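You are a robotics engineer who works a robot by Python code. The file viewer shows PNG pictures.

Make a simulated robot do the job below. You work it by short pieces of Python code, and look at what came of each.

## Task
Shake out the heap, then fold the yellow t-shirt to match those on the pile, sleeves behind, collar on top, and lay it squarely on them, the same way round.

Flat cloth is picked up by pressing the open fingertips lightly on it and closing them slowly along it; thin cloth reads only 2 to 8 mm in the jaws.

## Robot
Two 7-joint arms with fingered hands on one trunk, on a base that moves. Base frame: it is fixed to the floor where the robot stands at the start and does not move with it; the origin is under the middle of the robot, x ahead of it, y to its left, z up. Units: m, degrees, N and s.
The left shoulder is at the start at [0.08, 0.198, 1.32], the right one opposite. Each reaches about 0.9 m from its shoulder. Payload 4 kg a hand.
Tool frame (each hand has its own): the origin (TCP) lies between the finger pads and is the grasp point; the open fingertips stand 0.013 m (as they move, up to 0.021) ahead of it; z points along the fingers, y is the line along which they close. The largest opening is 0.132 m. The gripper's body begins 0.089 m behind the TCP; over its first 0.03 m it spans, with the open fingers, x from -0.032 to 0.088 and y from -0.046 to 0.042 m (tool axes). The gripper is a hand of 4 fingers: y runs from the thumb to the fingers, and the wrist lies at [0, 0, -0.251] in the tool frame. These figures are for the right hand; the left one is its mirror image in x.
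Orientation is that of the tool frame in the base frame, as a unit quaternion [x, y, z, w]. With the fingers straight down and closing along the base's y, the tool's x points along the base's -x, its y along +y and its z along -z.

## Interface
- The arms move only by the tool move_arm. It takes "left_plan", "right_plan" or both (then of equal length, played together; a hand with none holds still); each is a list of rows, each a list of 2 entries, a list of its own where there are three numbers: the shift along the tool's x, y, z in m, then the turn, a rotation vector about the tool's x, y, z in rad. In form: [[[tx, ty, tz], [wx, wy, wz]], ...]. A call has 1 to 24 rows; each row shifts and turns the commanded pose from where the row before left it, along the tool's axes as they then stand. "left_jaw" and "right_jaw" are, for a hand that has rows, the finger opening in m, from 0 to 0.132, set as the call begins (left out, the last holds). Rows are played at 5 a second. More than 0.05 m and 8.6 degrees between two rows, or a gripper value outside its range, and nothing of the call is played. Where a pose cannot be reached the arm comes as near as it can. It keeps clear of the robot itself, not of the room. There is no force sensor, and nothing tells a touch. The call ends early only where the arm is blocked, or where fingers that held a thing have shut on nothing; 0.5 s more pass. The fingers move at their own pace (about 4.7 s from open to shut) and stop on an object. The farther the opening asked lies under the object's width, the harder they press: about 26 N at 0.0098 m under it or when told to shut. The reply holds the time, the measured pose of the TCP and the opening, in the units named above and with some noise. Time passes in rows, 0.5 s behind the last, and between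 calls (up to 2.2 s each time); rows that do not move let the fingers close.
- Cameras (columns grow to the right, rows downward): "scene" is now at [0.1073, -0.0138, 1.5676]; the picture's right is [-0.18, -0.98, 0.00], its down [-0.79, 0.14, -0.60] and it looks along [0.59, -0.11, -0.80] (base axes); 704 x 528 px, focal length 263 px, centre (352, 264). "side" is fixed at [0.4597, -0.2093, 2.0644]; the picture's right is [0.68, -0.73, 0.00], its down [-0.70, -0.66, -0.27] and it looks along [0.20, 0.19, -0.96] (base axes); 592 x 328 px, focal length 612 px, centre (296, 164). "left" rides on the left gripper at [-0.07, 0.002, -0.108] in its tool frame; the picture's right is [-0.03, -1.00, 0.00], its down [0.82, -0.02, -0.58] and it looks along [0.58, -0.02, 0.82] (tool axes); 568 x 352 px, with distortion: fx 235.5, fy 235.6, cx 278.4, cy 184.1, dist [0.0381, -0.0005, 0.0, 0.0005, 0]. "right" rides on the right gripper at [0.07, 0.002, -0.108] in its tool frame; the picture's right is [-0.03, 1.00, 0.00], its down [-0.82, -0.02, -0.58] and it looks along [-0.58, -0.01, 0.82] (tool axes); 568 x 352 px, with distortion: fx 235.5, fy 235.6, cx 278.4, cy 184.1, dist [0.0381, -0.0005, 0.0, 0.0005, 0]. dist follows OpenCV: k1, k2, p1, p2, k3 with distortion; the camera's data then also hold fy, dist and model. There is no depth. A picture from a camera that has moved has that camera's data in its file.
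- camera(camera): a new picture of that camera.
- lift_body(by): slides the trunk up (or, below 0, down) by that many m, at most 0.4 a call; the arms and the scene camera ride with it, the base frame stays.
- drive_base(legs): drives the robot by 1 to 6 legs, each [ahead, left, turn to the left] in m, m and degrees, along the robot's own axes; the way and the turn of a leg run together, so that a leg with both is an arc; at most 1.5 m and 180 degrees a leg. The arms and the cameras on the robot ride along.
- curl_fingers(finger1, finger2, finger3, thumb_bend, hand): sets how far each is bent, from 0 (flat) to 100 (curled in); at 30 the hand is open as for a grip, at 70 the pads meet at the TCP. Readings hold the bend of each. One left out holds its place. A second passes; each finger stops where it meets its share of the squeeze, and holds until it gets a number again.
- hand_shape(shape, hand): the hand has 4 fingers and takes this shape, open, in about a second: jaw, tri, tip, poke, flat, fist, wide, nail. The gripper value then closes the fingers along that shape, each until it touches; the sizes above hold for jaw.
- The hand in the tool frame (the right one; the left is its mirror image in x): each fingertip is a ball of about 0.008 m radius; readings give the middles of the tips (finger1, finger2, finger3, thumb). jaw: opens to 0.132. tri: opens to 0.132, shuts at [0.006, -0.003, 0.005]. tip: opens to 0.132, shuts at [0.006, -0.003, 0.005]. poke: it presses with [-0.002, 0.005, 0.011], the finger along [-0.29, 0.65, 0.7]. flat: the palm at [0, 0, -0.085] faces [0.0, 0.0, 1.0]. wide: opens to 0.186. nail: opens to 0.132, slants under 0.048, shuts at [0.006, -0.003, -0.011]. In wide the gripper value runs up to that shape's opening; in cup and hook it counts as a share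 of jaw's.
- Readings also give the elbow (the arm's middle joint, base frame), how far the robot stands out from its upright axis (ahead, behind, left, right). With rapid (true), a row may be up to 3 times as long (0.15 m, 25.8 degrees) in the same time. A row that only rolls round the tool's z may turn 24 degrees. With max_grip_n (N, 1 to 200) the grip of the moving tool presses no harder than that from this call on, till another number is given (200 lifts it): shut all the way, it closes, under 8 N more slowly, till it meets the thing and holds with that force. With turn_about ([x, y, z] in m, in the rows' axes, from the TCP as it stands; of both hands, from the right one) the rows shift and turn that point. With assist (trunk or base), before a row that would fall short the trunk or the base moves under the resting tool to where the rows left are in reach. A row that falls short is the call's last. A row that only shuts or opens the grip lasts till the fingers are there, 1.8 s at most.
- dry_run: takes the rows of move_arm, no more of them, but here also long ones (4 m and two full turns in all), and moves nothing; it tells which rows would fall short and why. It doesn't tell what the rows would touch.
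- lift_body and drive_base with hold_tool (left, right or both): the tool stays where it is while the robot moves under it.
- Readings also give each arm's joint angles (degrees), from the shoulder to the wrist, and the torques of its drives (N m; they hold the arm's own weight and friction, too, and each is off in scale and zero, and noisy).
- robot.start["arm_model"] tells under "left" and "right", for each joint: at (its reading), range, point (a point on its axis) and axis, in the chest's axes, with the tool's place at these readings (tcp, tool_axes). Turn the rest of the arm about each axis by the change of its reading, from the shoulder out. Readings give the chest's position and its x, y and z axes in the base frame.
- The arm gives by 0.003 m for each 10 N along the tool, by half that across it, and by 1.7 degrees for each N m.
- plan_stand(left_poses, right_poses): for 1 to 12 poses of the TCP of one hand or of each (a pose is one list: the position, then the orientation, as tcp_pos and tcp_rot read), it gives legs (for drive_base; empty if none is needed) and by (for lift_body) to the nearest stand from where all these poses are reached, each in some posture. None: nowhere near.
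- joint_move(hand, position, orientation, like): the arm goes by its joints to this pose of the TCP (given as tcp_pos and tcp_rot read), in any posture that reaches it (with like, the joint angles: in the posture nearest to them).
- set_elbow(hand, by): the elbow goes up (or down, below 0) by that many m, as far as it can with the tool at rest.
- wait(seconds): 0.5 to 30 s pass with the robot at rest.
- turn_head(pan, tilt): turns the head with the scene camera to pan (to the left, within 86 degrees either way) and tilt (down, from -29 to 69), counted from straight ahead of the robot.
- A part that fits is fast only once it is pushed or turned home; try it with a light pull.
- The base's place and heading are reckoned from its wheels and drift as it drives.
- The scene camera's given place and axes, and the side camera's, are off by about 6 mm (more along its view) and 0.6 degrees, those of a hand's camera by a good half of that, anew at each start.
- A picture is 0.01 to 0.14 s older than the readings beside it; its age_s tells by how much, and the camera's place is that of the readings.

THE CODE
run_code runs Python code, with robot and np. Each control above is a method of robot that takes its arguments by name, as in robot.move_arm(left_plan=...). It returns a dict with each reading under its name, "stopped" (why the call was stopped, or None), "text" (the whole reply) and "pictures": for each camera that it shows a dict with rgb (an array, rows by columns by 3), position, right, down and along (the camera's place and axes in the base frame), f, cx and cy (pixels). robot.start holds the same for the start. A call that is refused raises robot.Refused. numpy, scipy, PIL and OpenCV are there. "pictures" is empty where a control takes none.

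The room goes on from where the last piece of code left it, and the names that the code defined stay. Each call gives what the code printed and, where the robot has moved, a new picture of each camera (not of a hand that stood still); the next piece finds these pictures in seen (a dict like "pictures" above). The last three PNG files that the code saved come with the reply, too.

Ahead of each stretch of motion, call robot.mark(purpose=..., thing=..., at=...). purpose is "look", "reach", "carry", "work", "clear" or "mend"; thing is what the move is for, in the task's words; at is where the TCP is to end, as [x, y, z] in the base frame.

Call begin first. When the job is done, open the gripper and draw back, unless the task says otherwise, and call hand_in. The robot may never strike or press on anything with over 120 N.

Request:
begin()

```text
The code runs in /workdir/runs/start0.
time_s: 0.0
left_tcp_pos: [0.3593, 0.1488, 0.9793]
left_tcp_rot: [0.001, 1.0, 0.0, 0.002]
left_gripper_width: 0.1319
left_shape: jaw
left_bend: [30.0, 30.0, 30.0, 30.0]
left_fingertips: [[-0.0179, 0.0732, 0.0054], [0.018, 0.0737, 0.0049], [0.018, -0.074, 0.0052], [-0.0184, -0.0736, 0.0048]]
left_joint angles: [-10.0, -55.7, 95.1, 78.8, 105.8, 163.8, -154.3]
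left_joint torques: [-0.19, 3.85, 11.98, 6.48, -0.06, 0.04, 0.05]
left_elbow: [0.076, 0.198, 1.118]
right_tcp_pos: [0.3525, -0.1634, 0.9791]
right_tcp_rot: [0.0, 1.0, 0.0, 0.001]
right_gripper_width: 0.1319
right_shape: jaw
right_bend: [30.0, 30.0, 30.0, 30.0]
right_fingertips: [[0.0182, 0.0738, 0.0049], [-0.0177, 0.0743, 0.0044], [-0.0185, -0.0739, 0.0049], [0.0182, -0.0743, 0.0056]]
right_joint angles: [-7.2, -58.1, 95.1, 81.1, 105.8, 163.9, 23.0]
right_joint torques: [-0.24, 2.34, 11.39, 7.08, -0.03, -0.06, -0.01]
right_elbow: [0.068, -0.199, 1.119]
trunk travel left (down, up): [-0.729, 0.111]
robot x, y, heading: [0.0039, 0.002, 0.0]
stands out: [0.45, 0.28, 0.28, 0.28]
chest position: [0.001, 0.0, 1.3197]
chest axes: [[1.0, 0.0, -0.0008], [0.0, 1.0, 0.0], [0.0008, 0.0, 1.0]]
head pan, tilt: [-10.2, 53.3]
at 0 s; pictures: scene, right, left, side
```

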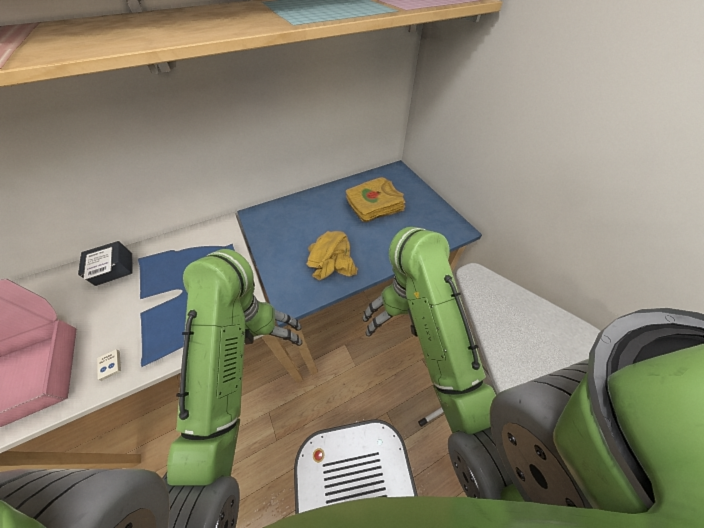

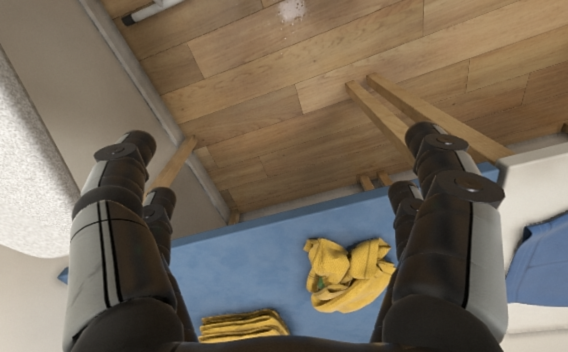

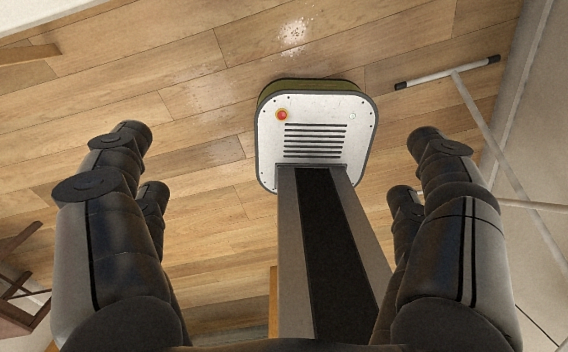

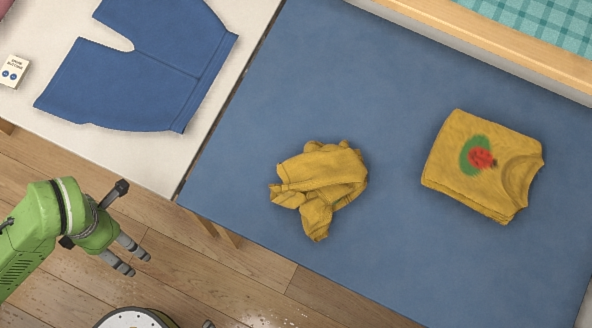

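```python
import numpy as np, cv2, json
from PIL import Image
S=robot.start
print(S.keys())
for k,p in S['pictures'].items():
    print(k,{a:(b if a!='rgb' else b.shape) for a,b in p.items()})
print(json.dumps(S['arm_model'],default=str))
def crop(p,box,s,name):
    im=Image.fromarray(p['rgb']).crop(box)
    im=im.resize((int(im.width*s),int(im.height*s)),Image.LANCZOS); im.save(name)
P=S['pictures']
crop(P['side'],(0,0,592,328),2.5,'a.png')
crop(P['scene'],(220,130,500,350),5,'b.png')
crop(P['right'],(150,180,450,352),4,'c.png')
```

```text
dict_keys(['stopped', 'text', 'time_s', 'left_tcp_pos', 'left_tcp_rot', 'left_gripper_width', 'left_shape', 'left_bend', 'left_fingertips', 'left_joint angles', 'left_joint torques', 'left_elbow', 'right_tcp_pos', 'right_tcp_rot', 'right_gripper_width', 'right_shape', 'right_bend', 'right_fingertips', 'right_joint angles', 'right_joint torques', 'right_elbow', 'trunk travel left (down, up)', 'robot x, y, heading', 'stands out', 'chest position', 'chest axes', 'head pan, tilt', 'pictures', 'arm_model'])
scene {'position': array([ 0.1073, -0.0138,  1.5676]), 'right': array([-1.779e-01, -9.841e-01,  1.000e-04]), 'down': array([-0.7898,  0.1427, -0.5966]), 'along': array([ 0.587 , -0.1062, -0.8026]), 'f': 263.0, 'cx': 352.0, 'cy': 264.0, 'age_s': 0.101, 'rgb': (528, 704, 3)}
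right {'position': array([ 0.2832, -0.1626,  1.0873]), 'right': array([0.0239, 0.9997, 0.0013]), 'down': array([ 0.8165, -0.0202,  0.577 ]), 'along': array([ 0.5769, -0.0127, -0.8168]), 'f': 235.5, 'cx': 278.4, 'cy': 184.1, 'fy': 235.6, 'dist': array([ 0.0381, -0.0005,  0.    ,  0.0005,  0.    ]), 'model': 'radial', 'age_s': 0.103, 'rgb': (352, 568, 3)}
left {'position': array([0.4299, 0.1514, 1.0876]), 'right': array([ 0.0253, -0.9997, -0.001 ]), 'down': array([-0.817 , -0.0212,  0.5761]), 'along': array([-0.5761, -0.0138, -0.8173]), 'f': 235.5, 'cx': 278.4, 'cy': 184.1, 'fy': 235.6, 'dist': array([ 0.0381, -0.0005,  0.    ,  0.0005,  0.    ]), 'model': 'radial', 'age_s': 0.109, 'rgb': (352, 568, 3)}
side {'position': array([ 0.4597, -0.2093,  2.0644]), 'right': array([ 0.6824, -0.7309,  0.    ]), 'down': array([-0.7035, -0.6568, -0.2713]), 'along': array([ 0.1983,  0.1852, -0.9625]), 'f': 612.1, 'cx': 296.0, 'cy': 164.0, 'age_s': 0.117, 'rgb': (328, 592, 3)}
{"left": {"at": [-9.95, -55.66, 95.12, 78.81, 105.84, 163.81, -154.26], "range": [[-107.0, 107.0], [-66.0, 124.0], [-26.0, 95.0], [2.0, 147.0], [-164.0, 164.0], [-164.0, 164.0], [-172.0, 172.0]], "point": [[0.0789, 0.1976, 0.1002], [0.079, 0.1976, 0.0002], [-0.0575, 0.2215, -0.0946], [0.0751, 0.1983, -0.2013], [0.1766, 0.1805, -0.1867], [0.3565, 0.1489, -0.0883], [0.3568, 0.1489, -0.1583]], "axis": [[-0.0008, 0.0, 1.0], [-0.1728, -0.985, -0.0001], [-0.1728, -0.985, -0.0001], [-0.1728, -0.985, -0.0001], [-0.8671, 0.1522, -0.4744], [-0.7821, 0.3771, 0.4961], [-0.0051, 0.0002, 1.0]], "slides": [false, false, false, false, false, false, false], "tcp": [0.3577, 0.1488, -0.3396], "tool_axes": [[-1.0, 0.0013, -0.0051], [0.0013, 1.0, -0.0002], [0.0051, -0.0002, -1.0]]}, "right": {"at": [-7.16, -58.07, 95.11, 81.1, 105.83,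 163.86, 22.99], "range": [[-107.0, 107.0], [-66.0, 124.0], [-26.0, 95.0], [2.0, 147.0], [-164.0, 164.0], [-164.0, 164.0], [-172.0, 172.0]], "point": [[0.0789, -0.1975, 0.1003], [0.079, -0.1975, 0.0002], [-0.0624, -0.2153, -0.0887], [0.0666, -0.1991, -0.201], [0.1689, -0.1862, -0.1866], [0.3503, -0.1634, -0.0886], [0.3505, -0.1634, -0.1586]], "axis": [[0.0008, 0.0, -1.0], [0.1247, -0.9922, 0.0001], [0.1247, -0.9922, 0.0001], [0.1247, -0.9922, 0.0001], [0.8744, 0.11, 0.4725], [0.7985, 0.3383, -0.4979], [0.0027, 0.0002, -1.0]], "slides": [false, false, false, false, false, false, false], "tcp": [0.351, -0.1633, -0.3399], "tool_axes": [[-1.0, 0.0, -0.0027], [0.0, 1.0, 0.0002], [0.0027, 0.0002, -1.0]]}}
at 0 s; pictures: a.png, b.png, c.png
```

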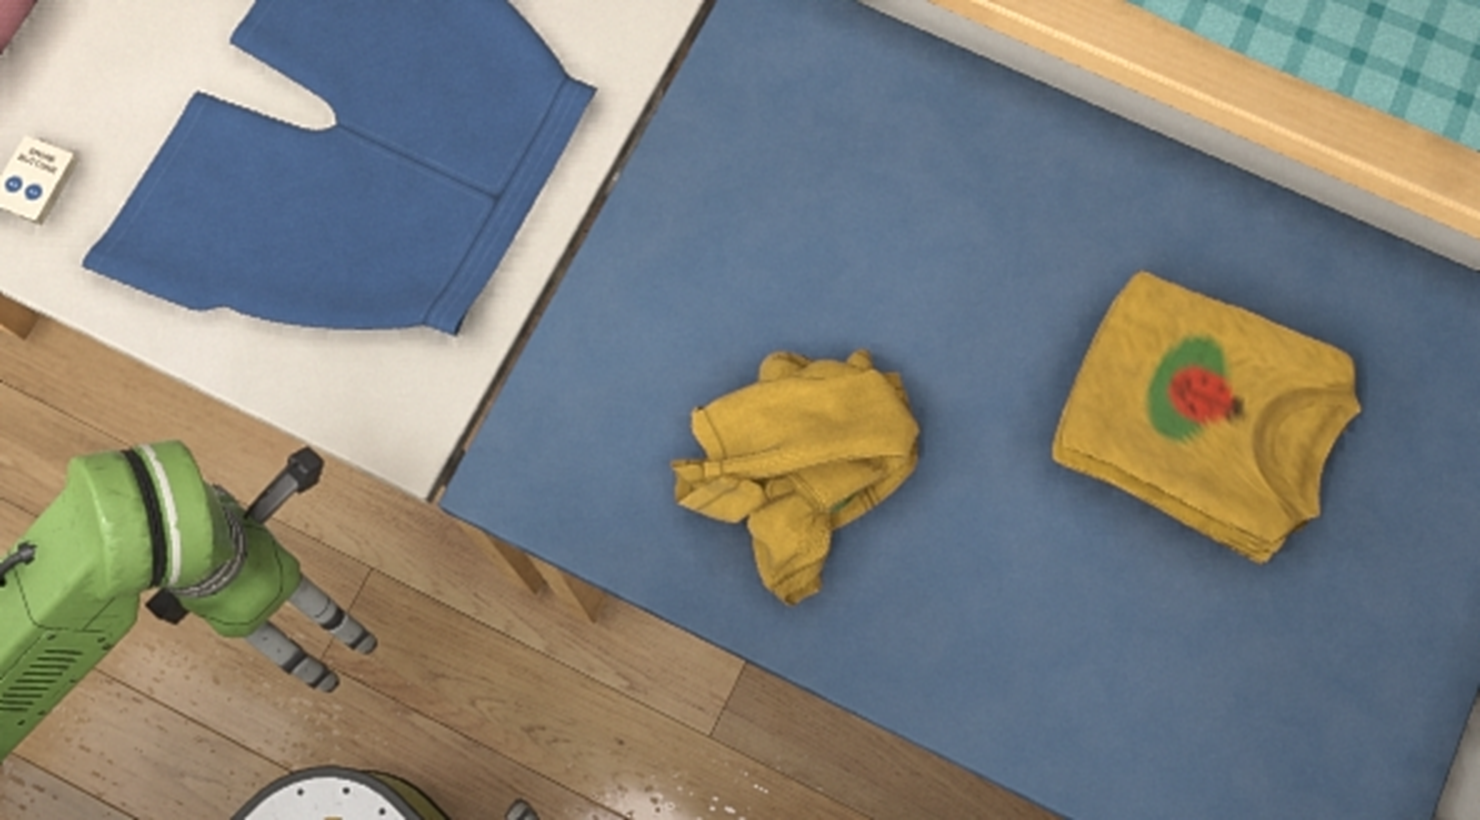

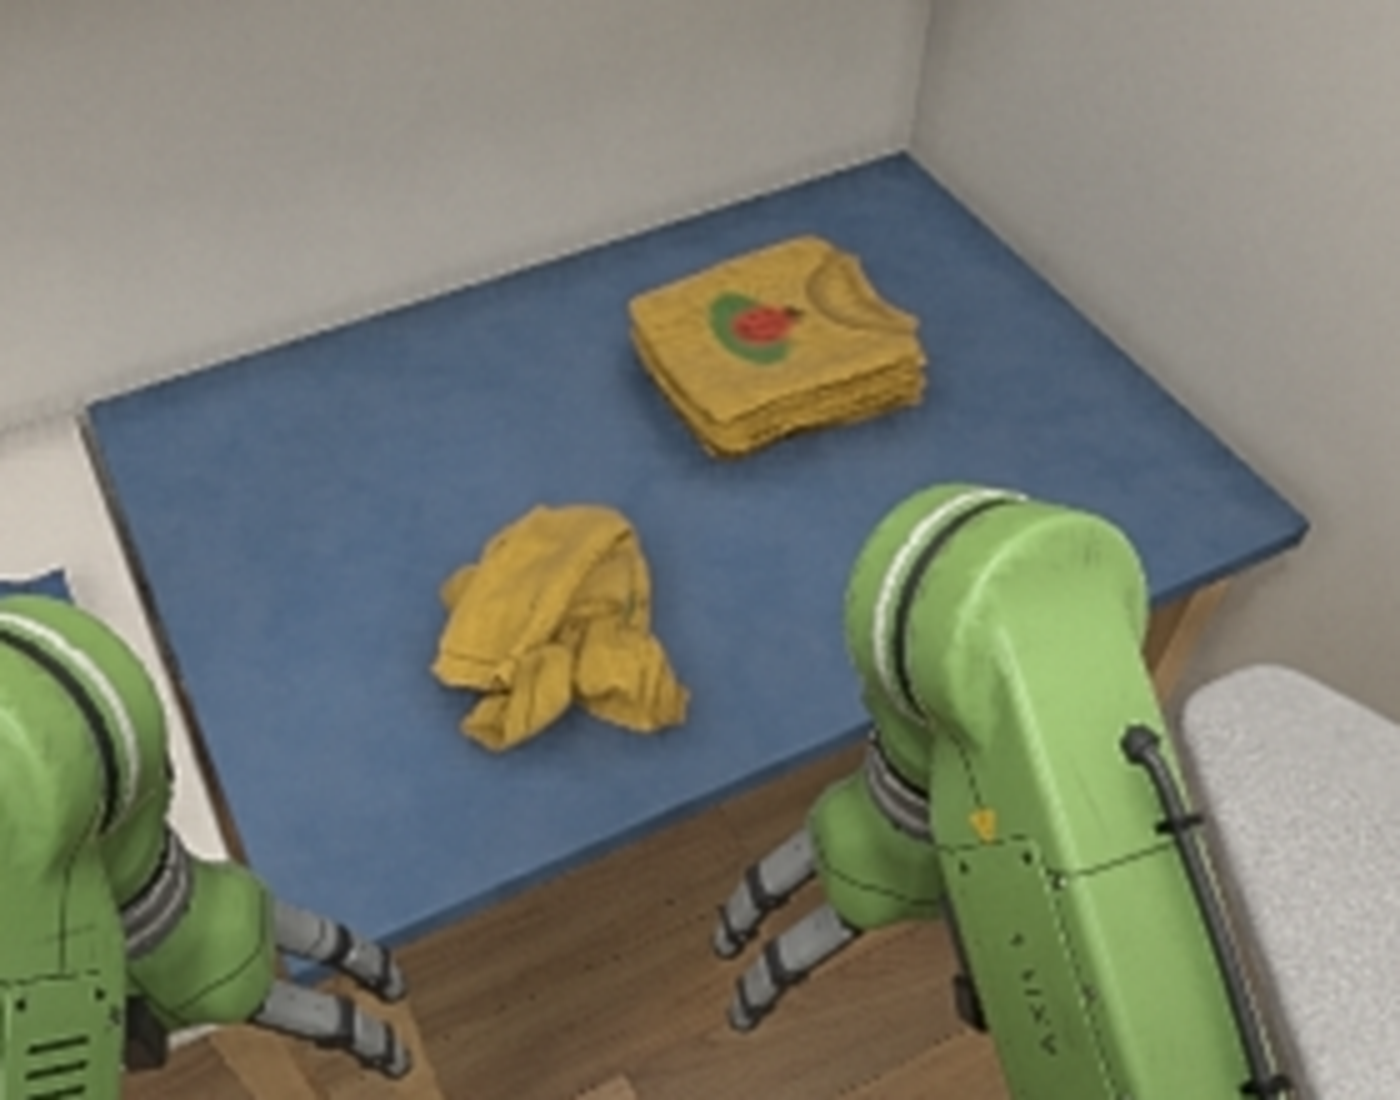

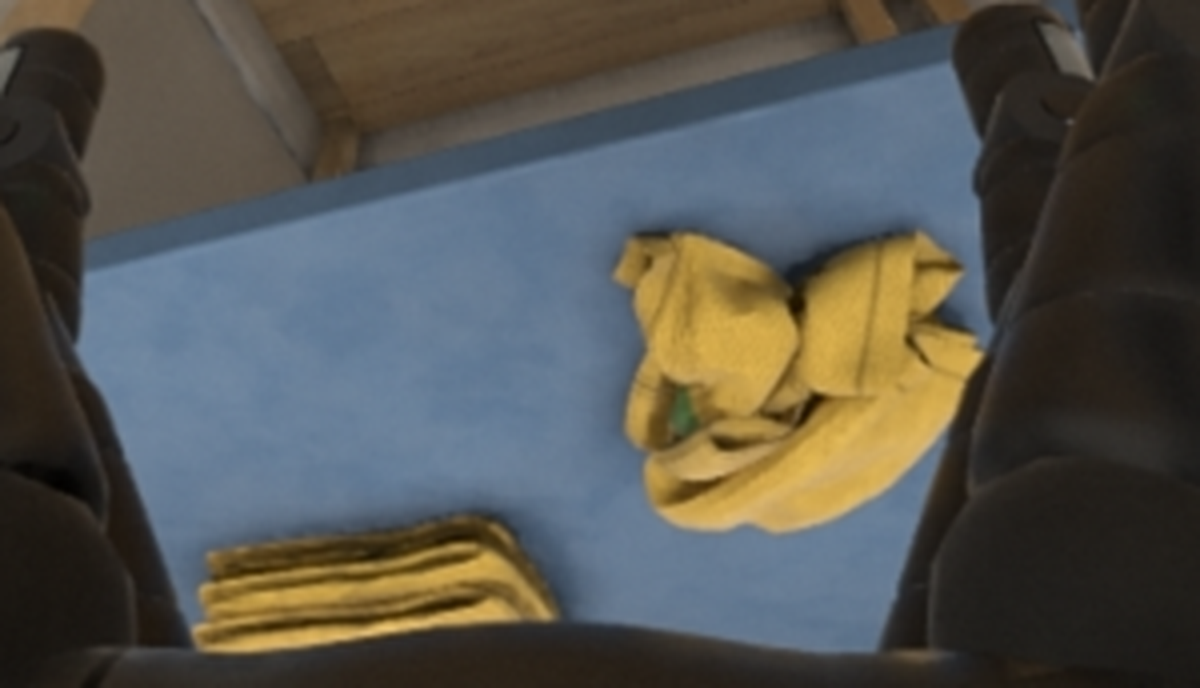

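```python
from scipy.spatial.transform import Rotation as R
np.set_printoptions(precision=4,suppress=True,linewidth=160)
def ray(p,u,v):
    if 'dist' in p:
        K=np.array([[p['f'],0,p['cx']],[0,p.get('fy',p['f']),p['cy']],[0,0,1]])
        x,y=cv2.undistortPoints(np.array([[[u,v]]],float),K,np.array(p['dist']))[0,0]
    else: x,y=(u-p['cx'])/p['f'],(v-p['cy'])/p['f']
    d=x*np.array(p['right'])+y*np.array(p['down'])+np.array(p['along'])
    return np.array(p['position'],float),d/np.linalg.norm(d)
def onz(p,u,v,z):
    o,d=ray(p,u,v); return o+d*(z-o[2])/d[2]
def tri(*obs):
    A=np.zeros((3,3));b=np.zeros(3);rs=[]
    for p,u,v in obs:
        o,d=ray(p,u,v);M=np.eye(3)-np.outer(d,d);A+=M;b+=M@o;rs.append((o,M))
    X=np.linalg.solve(A,b)
    return X,[round(float(np.linalg.norm(M@(X-o))),4) for o,M in rs]
def proj(p,X):
    X=np.asarray(X,float)-np.array(p['position'])
    z=X@np.array(p['along']);x=X@np.array(p['right'])/z;y=X@np.array(p['down'])/z
    if 'dist' in p:
        k1,k2,p1,p2,k3=p['dist'];r2=x*x+y*y;g=1+k1*r2+k2*r2*r2+k3*r2**3
        x,y=x*g+2*p1*x*y+p2*(r2+2*x*x),y*g+p1*(r2+2*y*y)+2*p2*x*y
    return np.stack([p['f']*x+p['cx'],p.get('fy',p['f'])*y+p['cy']],-1)
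def sc(u,v): return (P['scene'],220+u/5,130+v/5)
def sd(u,v): return (P['side'],u/2.5,v/2.5)
def rr(u,v): return (P['right'],150+u/4,180+v/4)
print('ladybird',tri(sc(762,324),sd(1200,395)))
print('head',tri(sc(793,315),sd(1237,408)))
print('pile far left',tri(sc(630,300),sd(1142,272)))
print('pile near left',tri(sc(718,422),sd(1057,450)))
print('heap tip',tri(sc(688,705),sd(795,603),rr(618,270)))
print('heap tip2',tri(sc(495,750),sd(678,495),rr(920,235)))
print('table corner',tri(sd(441,505),(P['right'],505,166)))
for z in (0.70,0.72,0.74,0.76):
    print(z,[onz(*a,z)[:2] for a in (sc(88,405),sc(905,152),sc(1308,527),sc(380,945),sc(870,720),sd(441,505),sd(1068,820),sd(718,0),rr(85,270),rr(950,62))])
```

```text
ladybird (array([ 0.9743, -0.251 ,  0.8539]), [0.0069, 0.0069])
head (array([ 0.9883, -0.2811,  0.8483]), [0.0076, 0.0076])
pile far left (array([ 1.0271, -0.1476,  0.8524]), [0.0064, 0.0064])
pile near left (array([ 0.8581, -0.1921,  0.8578]), [0.0037, 0.0037])
heap tip (array([ 0.6282, -0.1215,  0.8056]), [0.0072, 0.0083, 0.0036])
heap tip2 (array([0.6302, 0.018 , 0.7846]), [0.0077, 0.0062, 0.0032])
table corner (array([0.4846, 0.1729, 0.7708]), [0.0042, 0.0042])
0.7 [array([1.1543, 0.3588]), array([ 1.4295, -0.5423]), array([ 0.7956, -0.7273]), array([0.5374, 0.1108]), array([ 0.663, -0.285]), array([0.4894, 0.1909]), array([ 0.6654, -0.4036]), array([1.0377, 0.3606]), array([ 0.7406, -0.4361]), array([0.5912, 0.0562])]
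0.72 [array([1.1302, 0.3503]), array([ 1.399 , -0.5302]), array([ 0.7797, -0.7109]), array([0.5275, 0.1079]), array([ 0.6502, -0.2787]), array([0.4889, 0.185 ]), array([ 0.6624, -0.4008]), array([1.0293, 0.3523]), array([ 0.7169, -0.4219]), array([0.5753, 0.0449])]
0.74 [array([1.1061, 0.3417]), array([ 1.3686, -0.518 ]), array([ 0.7639, -0.6944]), array([0.5175, 0.1051]), array([ 0.6374, -0.2725]), array([0.4885, 0.1791]), array([ 0.6594, -0.3979]), array([1.0208, 0.3439]), array([ 0.6933, -0.4078]), array([0.5594, 0.0336])]
0.76 [array([1.0819, 0.3331]), array([ 1.3381, -0.5058]), array([ 0.748, -0.678]), array([0.5076, 0.1022]), array([ 0.6245, -0.2662]), array([0.4881, 0.1733]), array([ 0.6564, -0.3951]), array([1.0123, 0.3356]), array([ 0.6697, -0.3937]), array([0.5435, 0.0223])]
at 0 s; pictures: none, as the robot has not moved
```

```python
TH=np.radians(16.4)
RT=R.from_euler('z',TH).as_matrix()
def W(u,v,z=0): return RT@np.array([u,v,z],float)
def T(X): return RT.T@np.asarray(X,float)
ZT=0.77
def ortho(p,z,ur=(0.45,1.2),vr=(0.15,-0.95),s=1200,name=None,grid=0.05,marks=()):
    # picture: up = +u (away), right = -v
    H=int((ur[1]-ur[0])*s);Wd=int((vr[0]-vr[1])*s)
    uu=ur[1]-np.arange(H)/s;vv=vr[0]-np.arange(Wd)/s
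    U,V=np.meshgrid(uu,vv,indexing='ij')
    X=np.stack([U,V,np.full_like(U,z)],-1)@RT.T
    q=proj(p,X).astype(np.float32)
    im=cv2.remap(p['rgb'],q[...,0],q[...,1],cv2.INTER_CUBIC)
    im=np.ascontiguousarray(im)
    if grid:
        for u in np.arange(np.ceil(ur[0]/grid)*grid,ur[1],grid):
            r=int(round((ur[1]-u)*s));cv2.putText(im,'%.2f'%u,(2,r+4),0,0.45,(255,255,255),1)
            for v in np.arange(np.ceil(vr[1]/grid)*grid,vr[0],grid):
                c=int(round((vr[0]-v)*s));cv2.drawMarker(im,(c,r),(255,255,255),cv2.MARKER_CROSS,6,1)
        for v in np.arange(np.ceil(vr[1]/grid)*grid,vr[0],grid):
            c=int(round((vr[0]-v)*s));cv2.putText(im,'%.2f'%v,(c-20,14),0,0.42,(255,255,255),1)
    for m in marks:
        cv2.circle(im,(int(round((vr[0]-m[1])*s)),int(round((ur[1]-m[0])*s))),5,(255,0,255),1)
    if name: Image.fromarray(im).save(name)
    return im
ortho(P['side'],0.77,name='a.png');ortho(P['scene'],0.77,name='b.png')
ortho(P['side'],0.85,ur=(0.7,1.02),vr=(-0.35,-0.7),s=2800,name='c.png');
```

```text
at 0 s; pictures: a.png, b.png, c.png
```

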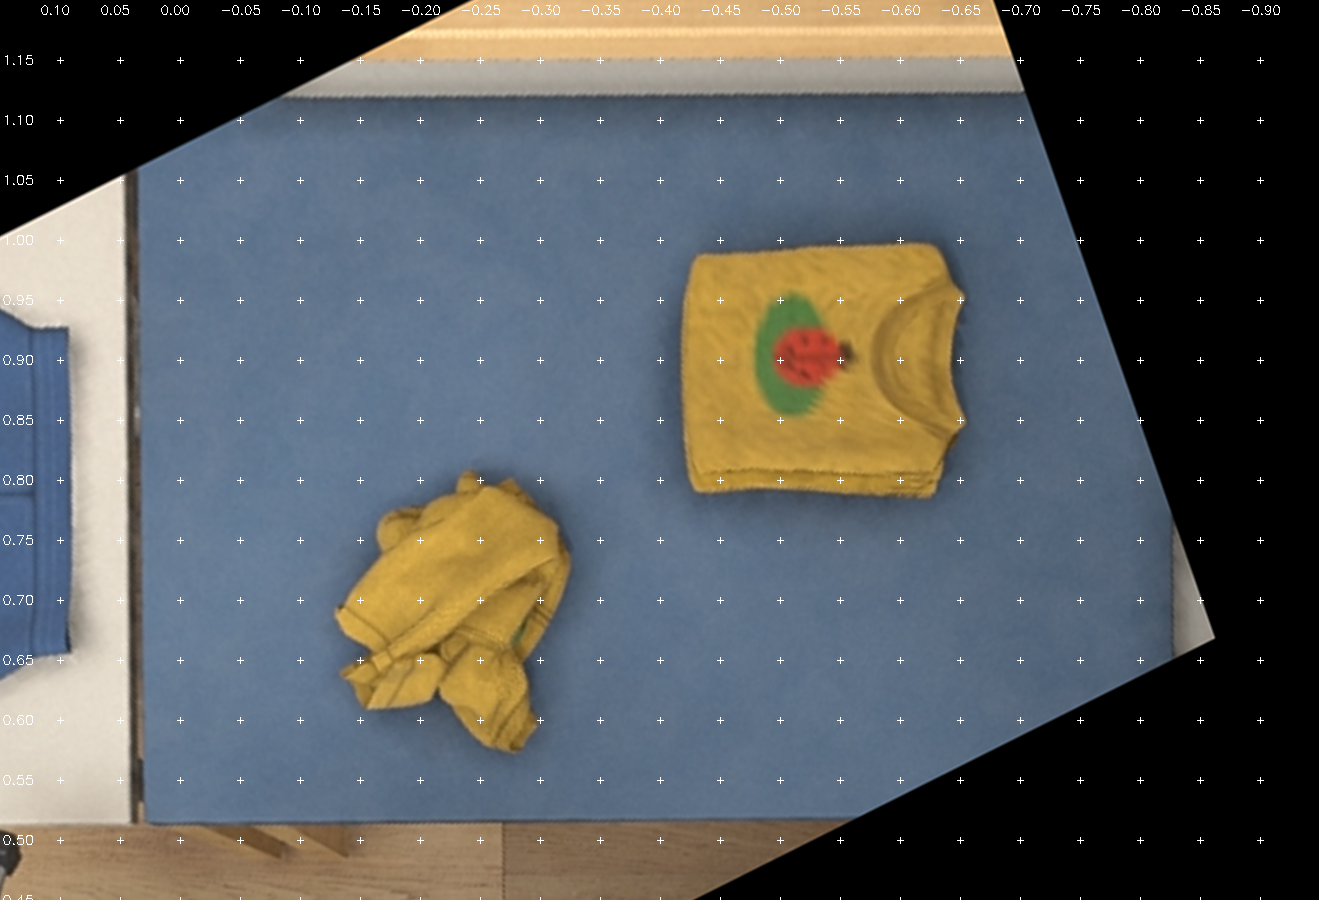

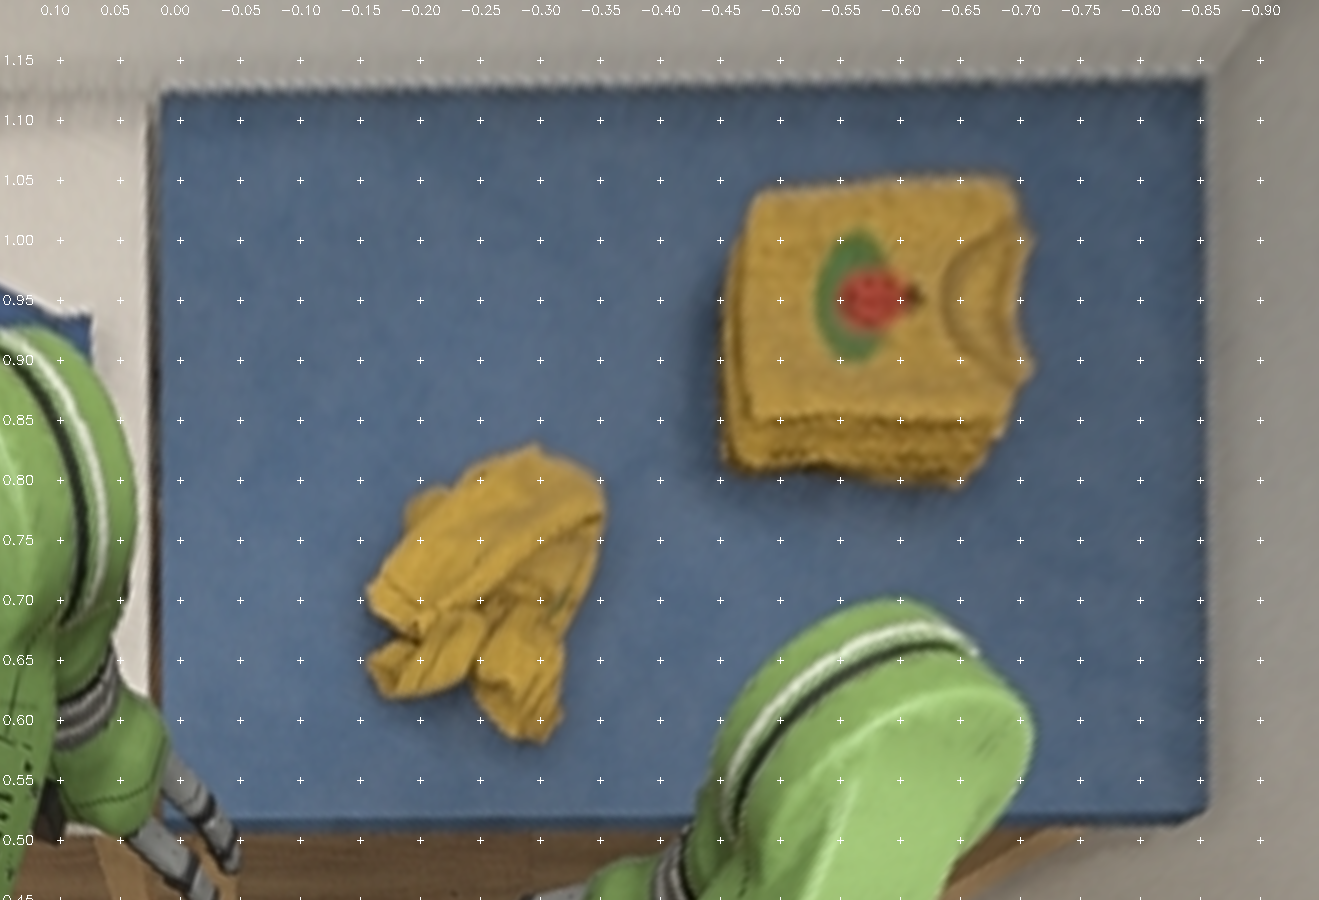

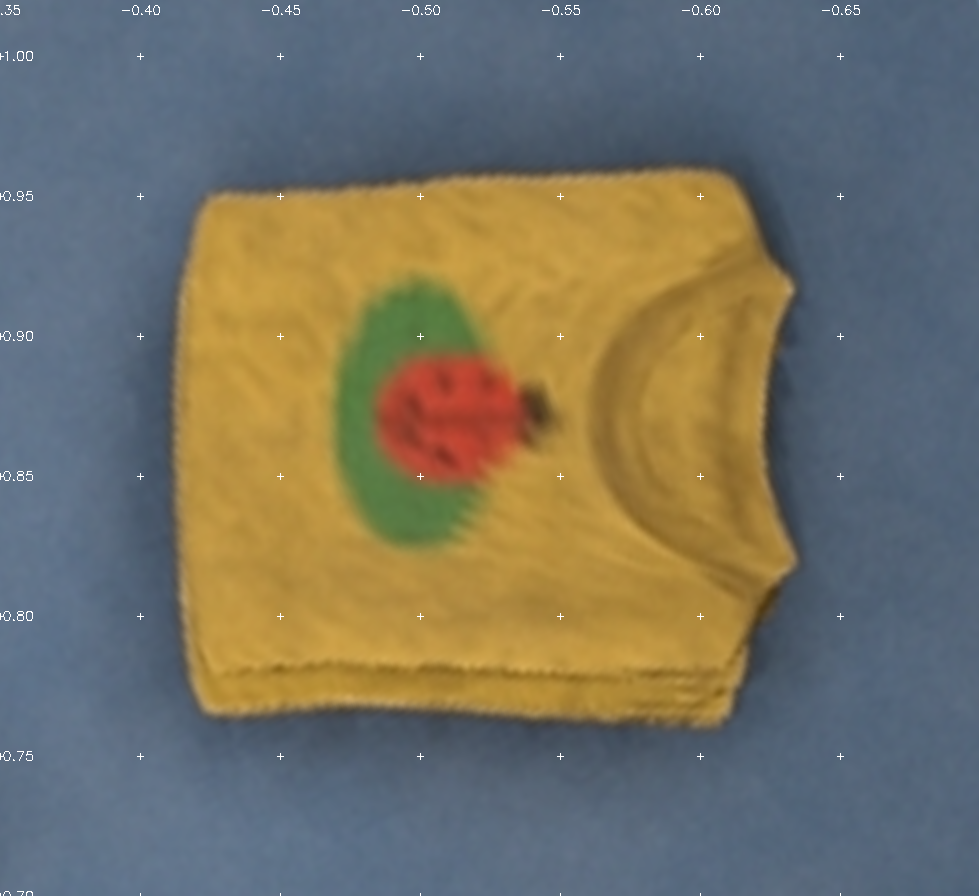

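```python
crop(P['scene'],(0,0,704,528),2,'a.png')
crop(P['left'],(0,0,568,352),2,'b.png')
crop(P['right'],(0,0,568,352),2,'c.png')
print('side cam',T(P['side']['position']),'scene',T(P['scene']['position']))
for z in (1.35,1.4,1.45,1.5):
    print('shelf',z,T(onz(P['side'],500,66,z)),T(onz(P['side'],500,54,z)),T(onz(P['scene'],352,34,z)),T(onz(P['scene'],352,20,z)))
for z in (0.75,0.8,0.85,0.9):
    print('board',z,[T(onz(P['scene'],*a,z))[:2] for a in((456,274),(470,263),(492,385),(595,328))],[T(onz(P['right'],*a,z))[:2] for a in((70,240),(45,258),(0,55))])
print('foot',T(onz(P['scene'],420,422,0.02)),T(onz(P['left'],396,86,0.02)),T(onz(P['left'],499,58,0.02)))
print('base',[T(onz(P['scene'],*a,0.25)) for a in((355,421),(297,470),(410,460))])
```

```text
side cam [ 0.3819 -0.3306  2.0644] scene [ 0.099  -0.0435  1.5676]
shelf 1.35 [ 0.7936 -0.4139  1.35  ] [ 0.8092 -0.4077  1.35  ] [ 0.9982 -0.4947  1.35  ] [ 1.1461 -0.569   1.35  ]
shelf 1.4 [ 0.7648 -0.408   1.4   ] [ 0.7793 -0.4023  1.4   ] [ 0.7916 -0.391   1.4   ] [ 0.9055 -0.4482  1.4   ]
shelf 1.45 [ 0.736  -0.4022  1.45  ] [ 0.7494 -0.3969  1.45  ] [ 0.585  -0.2874  1.45  ] [ 0.6649 -0.3275  1.45  ]
shelf 1.5 [ 0.7072 -0.3964  1.5   ] [ 0.7195 -0.3915  1.5   ] [ 0.3784 -0.1837  1.5   ] [ 0.4243 -0.2068  1.5   ]
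board 0.75 [array([ 0.4245, -0.6453]), array([ 0.4409, -0.728 ]), array([ 0.072 , -0.4822]), array([ 0.0509, -0.9114])] [array([ 0.4556, -0.754 ]), array([ 0.4843, -0.8447]), array([ 0.1667, -0.5716])]
board 0.8 [array([ 0.4046, -0.6085]), array([ 0.42  , -0.6862]), array([ 0.0736, -0.4554]), array([ 0.0538, -0.8583])] [array([ 0.4215, -0.6772]), array([ 0.446 , -0.7545]), array([ 0.1755, -0.5218])]
board 0.85 [array([ 0.3847, -0.5717]), array([ 0.3991, -0.6443]), array([ 0.0753, -0.4285]), array([ 0.0568, -0.8052])] [array([ 0.3874, -0.6004]), array([ 0.4077, -0.6642]), array([ 0.1842, -0.4721])]
board 0.9 [array([ 0.3648, -0.5349]), array([ 0.3782, -0.6025]), array([ 0.0769, -0.4017]), array([ 0.0597, -0.7521])] [array([ 0.3534, -0.5236]), array([ 0.3693, -0.574 ]), array([ 0.193 , -0.4223])]
foot [ 0.0806 -0.4201  0.02  ] [ 0.0908 -0.3929  0.02  ] [ 0.0886 -0.7689  0.02  ]
base [array([ 0.2125, -0.1151,  0.25  ]), array([0.1665, 0.1652, 0.25  ]), array([-0.007 , -0.2512,  0.25  ])]
at 0 s; pictures: a.png, b.png, c.png
```

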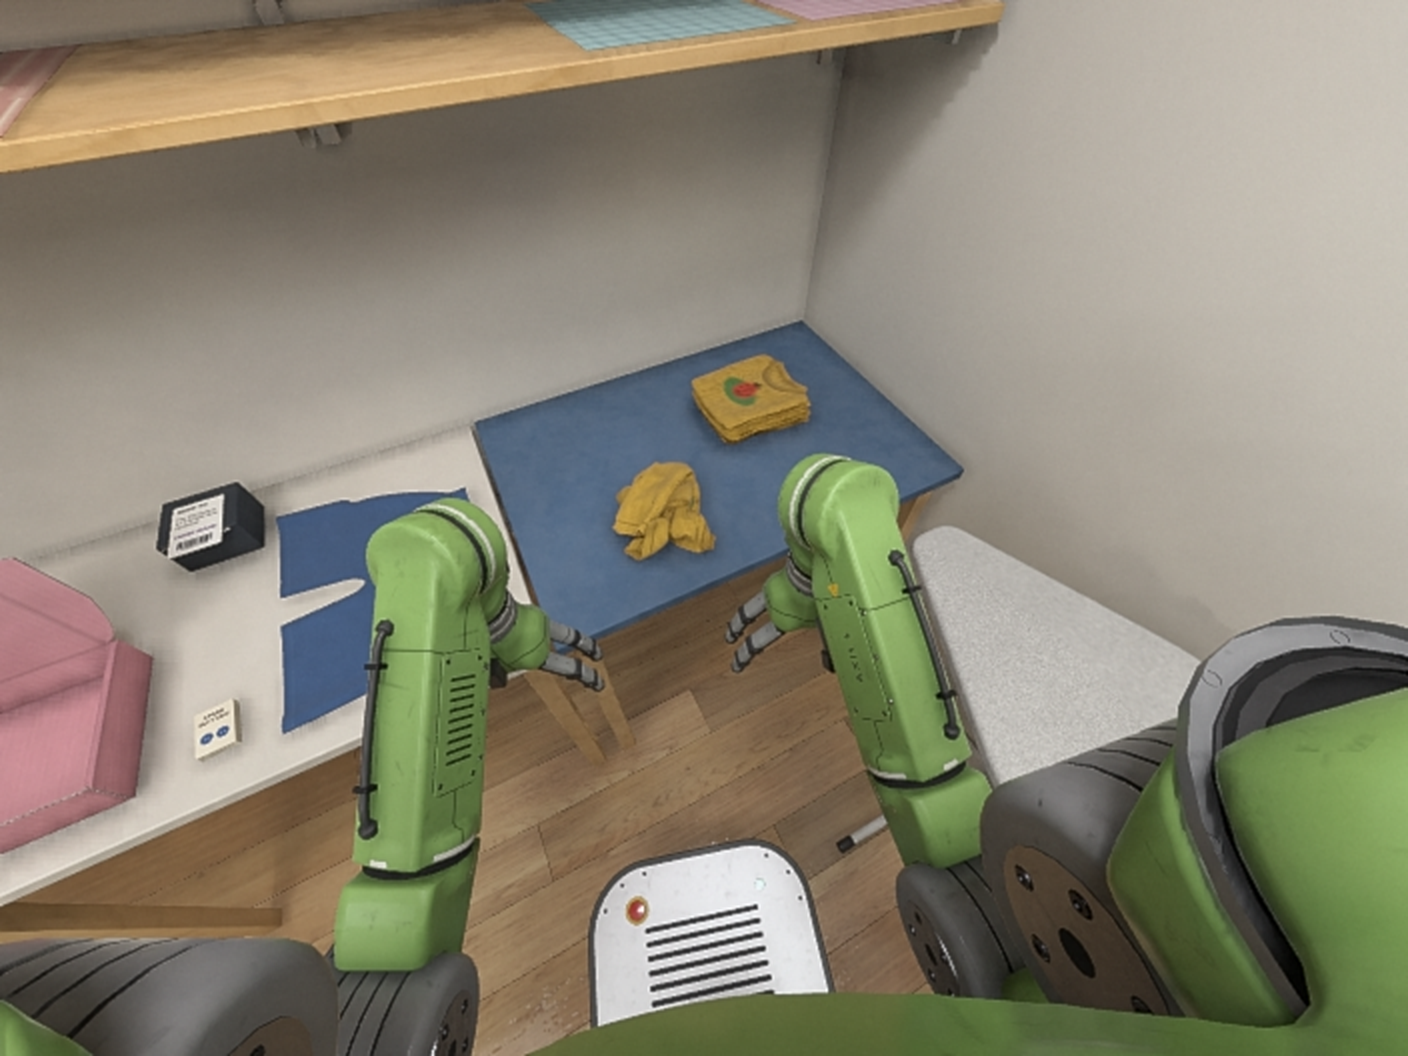

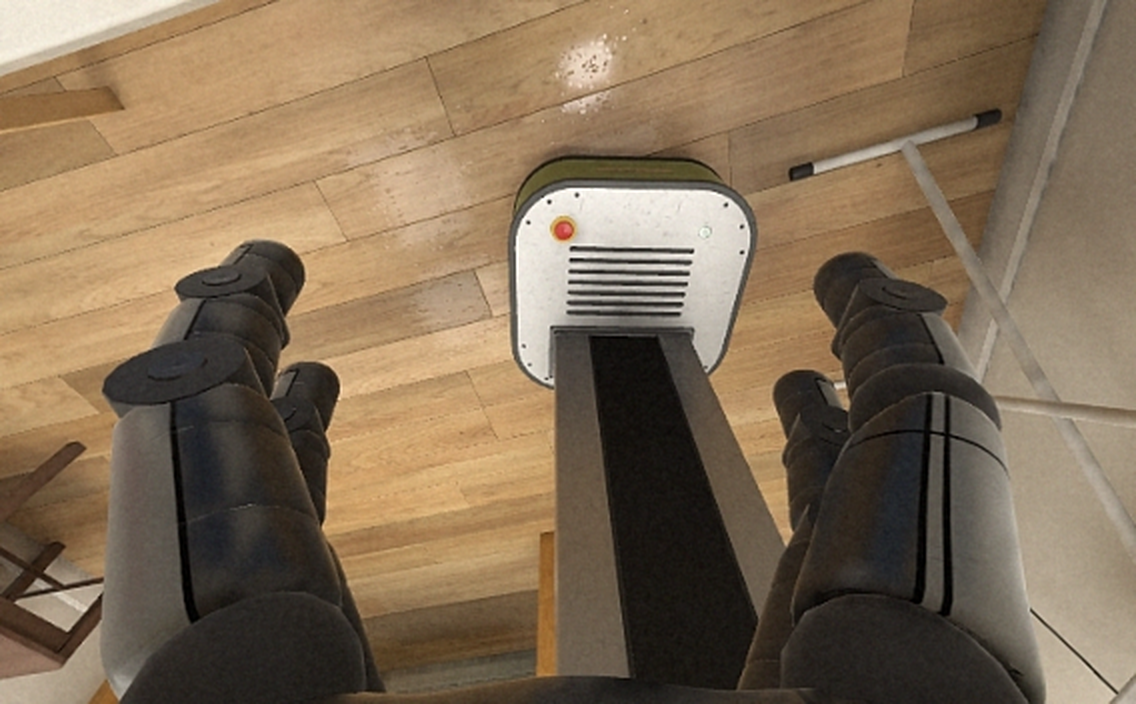

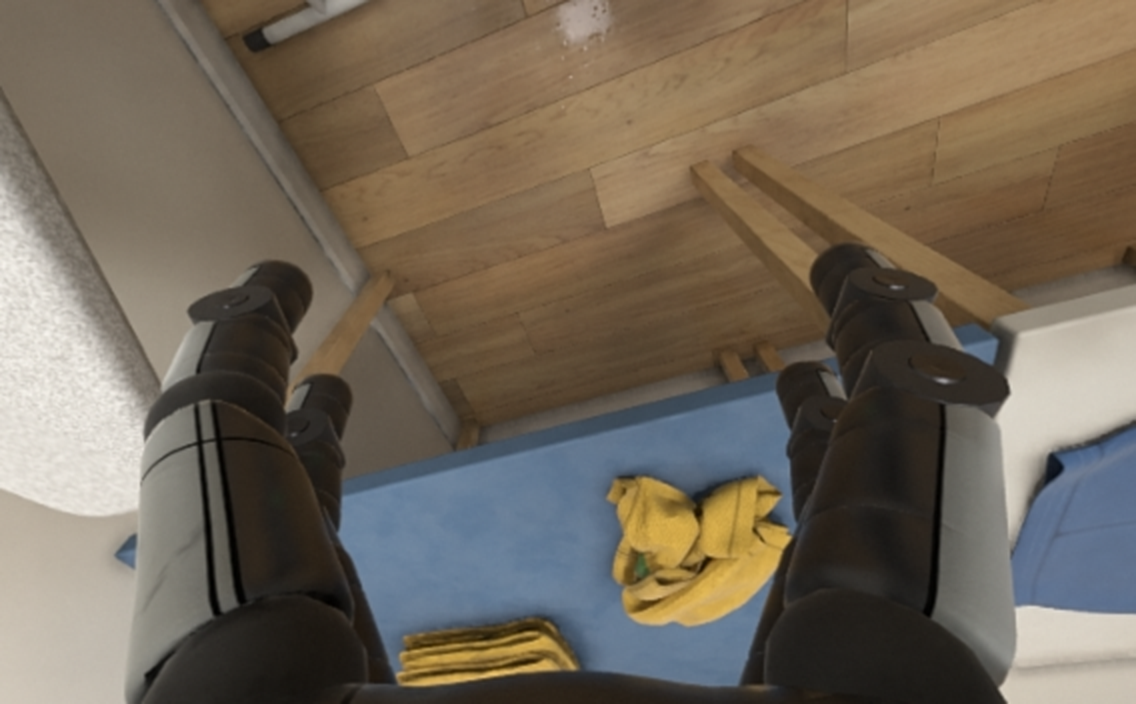

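```python
X,e=tri((P['scene'],318,455),(P['left'],282,114));print('button',X,e)
zb=X[2]-0.01
print([onz(P['left'],*a,zb) for a in((256,140),(378,120),(320,90))],[onz(P['scene'],*a,zb) for a in((296,490),(414,480),(355,421))])
print([onz(P['left'],*a,0.05) for a in((262,92),(365,88),(320,78))])
AM=S['arm_model']
def fk(h,q,full=False):
    m=AM[h];Rm=np.eye(3);t=np.zeros(3);pts=[];axs=[]
    for i in range(7):
        a=np.array(m['axis'][i]);a/=np.linalg.norm(a);p=np.array(m['point'][i])
        pts.append(Rm@p+t);axs.append(Rm@a)
        Ri=R.from_rotvec(a*np.radians(q[i]-m['at'][i])).as_matrix()
        t=Rm@(p-Ri@p)+t;Rm=Rm@Ri
    pos=Rm@np.array(m['tcp'])+t;rot=Rm@np.array(m['tool_axes']).T
    return (pos,rot,np.array(pts),np.array(axs)) if full else (pos,rot)
from scipy.optimize import least_squares
def ik(h,pos,rot,q0):
    lo,hi=np.array(AM[h]['range']).T
    q0=np.clip(q0,lo+.01,hi-.01)
    def f(q):
        p,r=fk(h,q);return np.r_[(p-pos)*10,R.from_matrix(rot@r.T).as_rotvec()*2,(q-q0)*1e-4]
    s=least_squares(f,q0,bounds=(lo,hi));p,r=fk(h,s.x)
    return s.x,np.linalg.norm(p-pos),np.degrees(np.linalg.norm(R.from_matrix(rot@r.T).as_rotvec()))
DOWN=np.array([[-1,0,0],[0,1,0],[0,0,-1.]])
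for h,y in(('left',0.15),('right',-0.15)):
  for x in(0.3,0.45,0.6,0.65,0.7,0.75):
    print(h,x,ik(h,np.array([x,y,0.78-1.32]),DOWN,np.array(AM[h]['at'])))
```

```text
button [0.1446 0.1262 0.2361] [0.006, 0.006]
[array([0.0333, 0.2307, 0.2261]), array([ 0.1241, -0.2264,  0.2261]), array([0.2259, 0.0026, 0.2261])] [array([0.0524, 0.2167, 0.2261]), array([-0.0002, -0.2432,  0.2261]), array([ 0.2387, -0.0511,  0.2261])]
[array([0.1704, 0.2149, 0.05  ]), array([ 0.1952, -0.2128,  0.05  ]), array([ 0.23  , -0.0217,  0.05  ])]
left 0.3 (array([ -12.1474,  -52.8343,   58.8719,   86.1363,  143.1062,  112.6682, -114.7496]), np.float64(2.617776139715662e-06), np.float64(0.0014007735456155748))
left 0.45 (array([  -7.3041,  -19.8554,   53.9423,   60.3422,  141.3517,  115.9628, -121.3434]), np.float64(3.324332328899209e-06), np.float64(0.0004930979620091636))
left 0.6 (array([  -5.2147,   23.9836,   26.9026,   34.9912,  147.4619,  103.8202, -117.3212]), np.float64(9.053810186406312e-06), np.float64(0.0017101713832506605))
left 0.65 (array([  -4.7605,   51.1855,    1.4948,   22.8978,  153.3768,   90.1366, -111.8605]), np.float64(3.4288309957529133e-05), np.float64(0.009815359916921342))
left 0.7 (array([  -4.3794,   64.0785,  -12.0719,   18.8288,  158.2758,   77.0899, -107.3394]), np.float64(0.018150692731766494), np.float64(5.574638434598042))
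left 0.75 (array([  -4.0547,   64.6308,  -12.0871,   18.824 ,  160.6471,   70.1575, -105.2885]), np.float64(0.04081828845447073), np.float64(11.728318835533587))
right 0.3 (array([-12.1177, -52.6091,  58.4667,  86.4484, 143.0087, 112.8667,  65.1142]), np.float64(2.724569525783874e-06), np.float64(0.0013986537172035027))
right 0.45 (array([ -7.2846, -19.6331,  53.368 ,  60.8847, 141.2   , 116.2526,  58.4766]), np.float64(3.44663098962829e-06), np.float64(0.00048376578418450627))
right 0.6 (array([ -5.1988,  24.0314,  26.5512,  35.4492, 147.3657, 104.0389,  62.5573]), np.float64(9.210793150901678e-06), np.float64(0.0017463101481450533))
right 0.65 (array([ -4.7448,  51.0166,   1.5597,  23.1463, 153.3056,  90.33  ,  68.0424]), np.float64(3.410307054162201e-05), np.float64(0.009742798706653141))
right 0.7 (array([ -4.3637,  64.0893, -12.0858,  18.8311, 158.2699,  77.1267,  72.6275]), np.float64(0.01806890665814661), np.float64(5.549358775706595))
right 0.75 (array([ -4.0393,  64.6428, -12.1028,  18.827 , 160.6436,  70.1927,  74.6794]), np.float64(0.04073382589197102), np.float64(11.7039887460741))
at 0 s; pictures: none, as the robot has not moved
```

```python
print('legs',T(onz(P['right'],350,85,0)),T(onz(P['right'],372,77,0)))
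tgt=W(0.245,-0.105)
d=R.from_euler('z',-TH/2).apply(tgt-np.array([0.0039,0.002,0]))*(TH/2)/np.sin(TH/2)
print(d)
robot.mark(purpose='reach',thing='yellow t-shirt heap',at=W(0.68,-0.2,0.98).tolist())
r=robot.drive_base(legs=[[float(d[0]),float(d[1]),16.4]])
print(r['text'])
r=robot.turn_head(pan=-8,tilt=56)
print(r['text'])
x,y,hd=r['robot x, y, heading'];print(T([x,y,0]),hd)
```

```text
legs [ 0.5529 -0.0143  0.    ] [0.5502 0.0777 0.    ]
[ 0.2542 -0.0706  0.    ]
time_s: 2.5
left_tcp_pos: [0.56, 0.211, 0.9792]
left_tcp_rot: [-0.144, 0.99, 0.0, 0.001]
left_gripper_width: 0.1319
left_shape: jaw
left_bend: [30.0, 30.0, 30.0, 30.0]
left_fingertips: [[-0.0179, 0.0732, 0.0054], [0.018, 0.0737, 0.0049], [0.018, -0.074, 0.0052], [-0.0184, -0.0736, 0.0048]]
left_joint angles: [-9.9, -55.7, 95.3, 78.6, 105.8, 163.9, -154.3]
left_joint torques: [-0.14, 3.2, 12.17, 6.64, -0.08, 0.07, 0.06]
left_elbow: [0.273, 0.177, 1.119]
right_tcp_pos: [0.6425, -0.0902, 0.9787]
right_tcp_rot: [-0.144, 0.99, 0.0, -0.001]
right_gripper_width: 0.1319
right_shape: jaw
right_bend: [30.0, 30.0, 30.0, 30.0]
right_fingertips: [[0.0182, 0.0738, 0.0049], [-0.0177, 0.0743, 0.0044], [-0.0185, -0.0739, 0.0049], [0.0182, -0.0743, 0.0056]]
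right_joint angles: [-7.2, -58.1, 95.3, 81.0, 105.8, 163.9, 22.9]
right_joint torques: [-0.01, 1.82, 11.69, 7.08, -0.02, -0.03, -0.03]
right_elbow: [0.379, -0.206, 1.119]
trunk travel left (down, up): [-0.729, 0.111]
robot x, y, heading: [0.2558, -0.0319, 16.6]
stands out: [0.46, 0.28, 0.28, 0.28]
chest position: [0.2595, -0.034, 1.3197]
chest axes: [[0.9583, 0.2859, -0.002], [-0.2859, 0.9583, 0.0003], [0.002, 0.0003, 1.0]]
head pan, tilt: [-10.2, 53.3]
time_s: 3.6
left_tcp_pos: [0.5584, 0.2108, 0.9796]
left_tcp_rot: [-0.144, 0.99, 0.0, 0.002]
left_gripper_width: 0.1319
left_shape: jaw
left_bend: [30.0, 30.0, 30.0, 30.0]
left_fingertips: [[-0.0179, 0.0732, 0.0054], [0.018, 0.0737, 0.0049], [0.018, -0.074, 0.0052], [-0.0184, -0.0736, 0.0048]]
left_joint angles: [-9.9, -55.7, 95.3, 78.7, 105.8, 163.9, -154.3]
left_joint torques: [-0.06, 3.84, 11.98, 6.5, -0.04, 0.04, 0.05]
left_elbow: [0.273, 0.177, 1.119]
right_tcp_pos: [0.641, -0.0904, 0.9793]
right_tcp_rot: [-0.144, 0.99, 0.0, 0.0]
right_gripper_width: 0.1319
right_shape: jaw
right_bend: [30.0, 30.0, 30.0, 30.0]
right_fingertips: [[0.0182, 0.0738, 0.0049], [-0.0177, 0.0743, 0.0044], [-0.0185, -0.0739, 0.0049], [0.0182, -0.0743, 0.0056]]
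right_joint angles: [-7.2, -58.2, 95.2, 81.0, 105.8, 163.9, 22.9]
right_joint torques: [-0.08, 2.39, 11.48, 6.99, -0.04, -0.07, -0.02]
right_elbow: [0.378, -0.206, 1.119]
trunk travel left (down, up): [-0.729, 0.111]
robot x, y, heading: [0.2557, -0.0319, 16.6]
stands out: [0.45, 0.28, 0.28, 0.28]
chest position: [0.2576, -0.0343, 1.3197]
chest axes: [[0.9583, 0.2859, -0.0007], [-0.2859, 0.9583, 0.0], [0.0006, 0.0002, 1.0]]
head pan, tilt: [-7.9, 56.1]
[ 0.2363 -0.1028  0.    ] 16.6
at 4 s; pictures: scene, right, left, side
```

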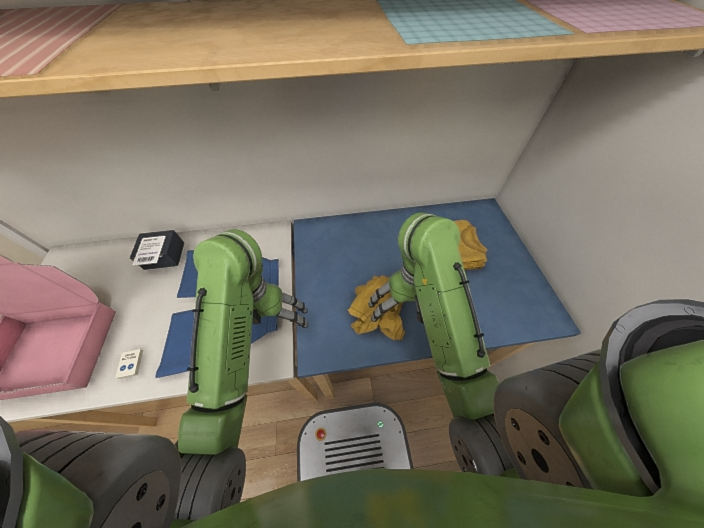

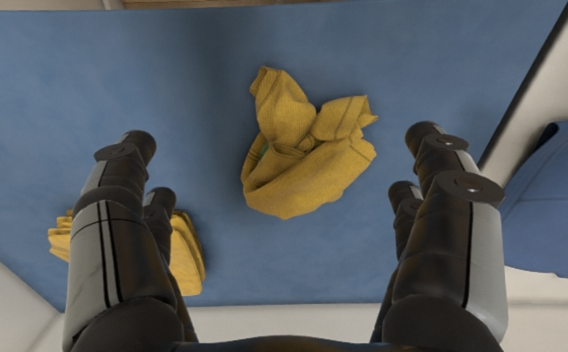

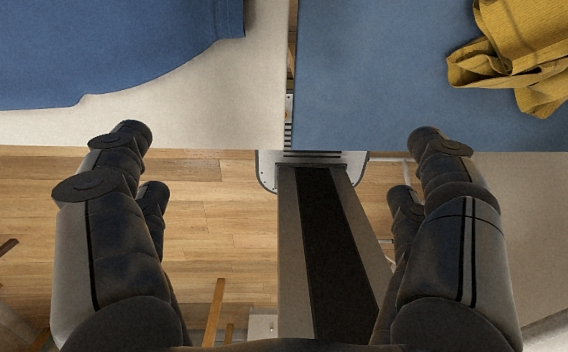

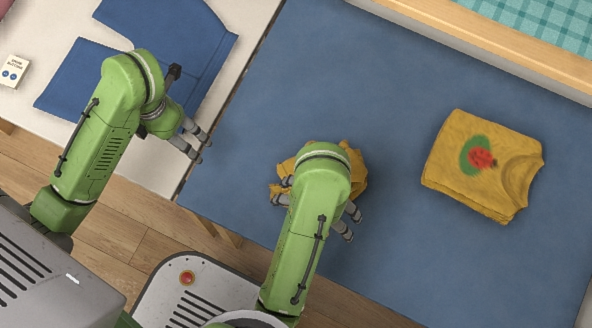

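```python
def grab(cam,n=4):
    ps=[robot.camera(camera=cam)['pictures'][cam] for _ in range(n)]
    p=dict(ps[-1]);p['rgb']=np.mean([q['rgb'].astype(float) for q in ps],0).round().astype(np.uint8)
    for k in('position','right','down','along'):p[k]=np.mean([q[k] for q in ps],0)
    return p
def enh(im,g=1.0):
    a=np.asarray(im).astype(float);b=cv2.GaussianBlur(a,(0,0),12)
    return np.clip((a+g*(a-b))*1.15,0,255).astype(np.uint8)
def zoom(p,box,s,name,rot=0,g=0.8,step=20):
    im=Image.fromarray(p['rgb']).crop(box)
    im=enh(im.resize((int(im.width*s),int(im.height*s)),Image.BICUBIC),g)
    im=np.ascontiguousarray(im)
    if step:
        for u in range(-(-box[0]//step)*step,box[2],step):
            c=int((u+.5-box[0])*s);cv2.line(im,(c,0),(c,8),(255,255,255),1);cv2.putText(im,str(u),(c-14,22),0,0.45,(255,255,255),1)
        for v in range(-(-box[1]//step)*step,box[3],step):
            c=int((v+.5-box[1])*s);cv2.line(im,(0,c),(8,c),(255,255,255),1);cv2.putText(im,str(v),(10,c+5),0,0.45,(255,255,255),1)
    Image.fromarray(im).rotate(rot,expand=True).save(name)
Q1={c:grab(c) for c in('right','left','scene','side')}
zoom(Q1['right'],(225,50,395,230),6,'a.png')
zoom(Q1['left'],(430,0,568,130),7,'b.png')
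zoom(P['side'],(255,125,385,250),8,'c.png')
```

```text
at 4 s; pictures: a.png, b.png, c.png
```

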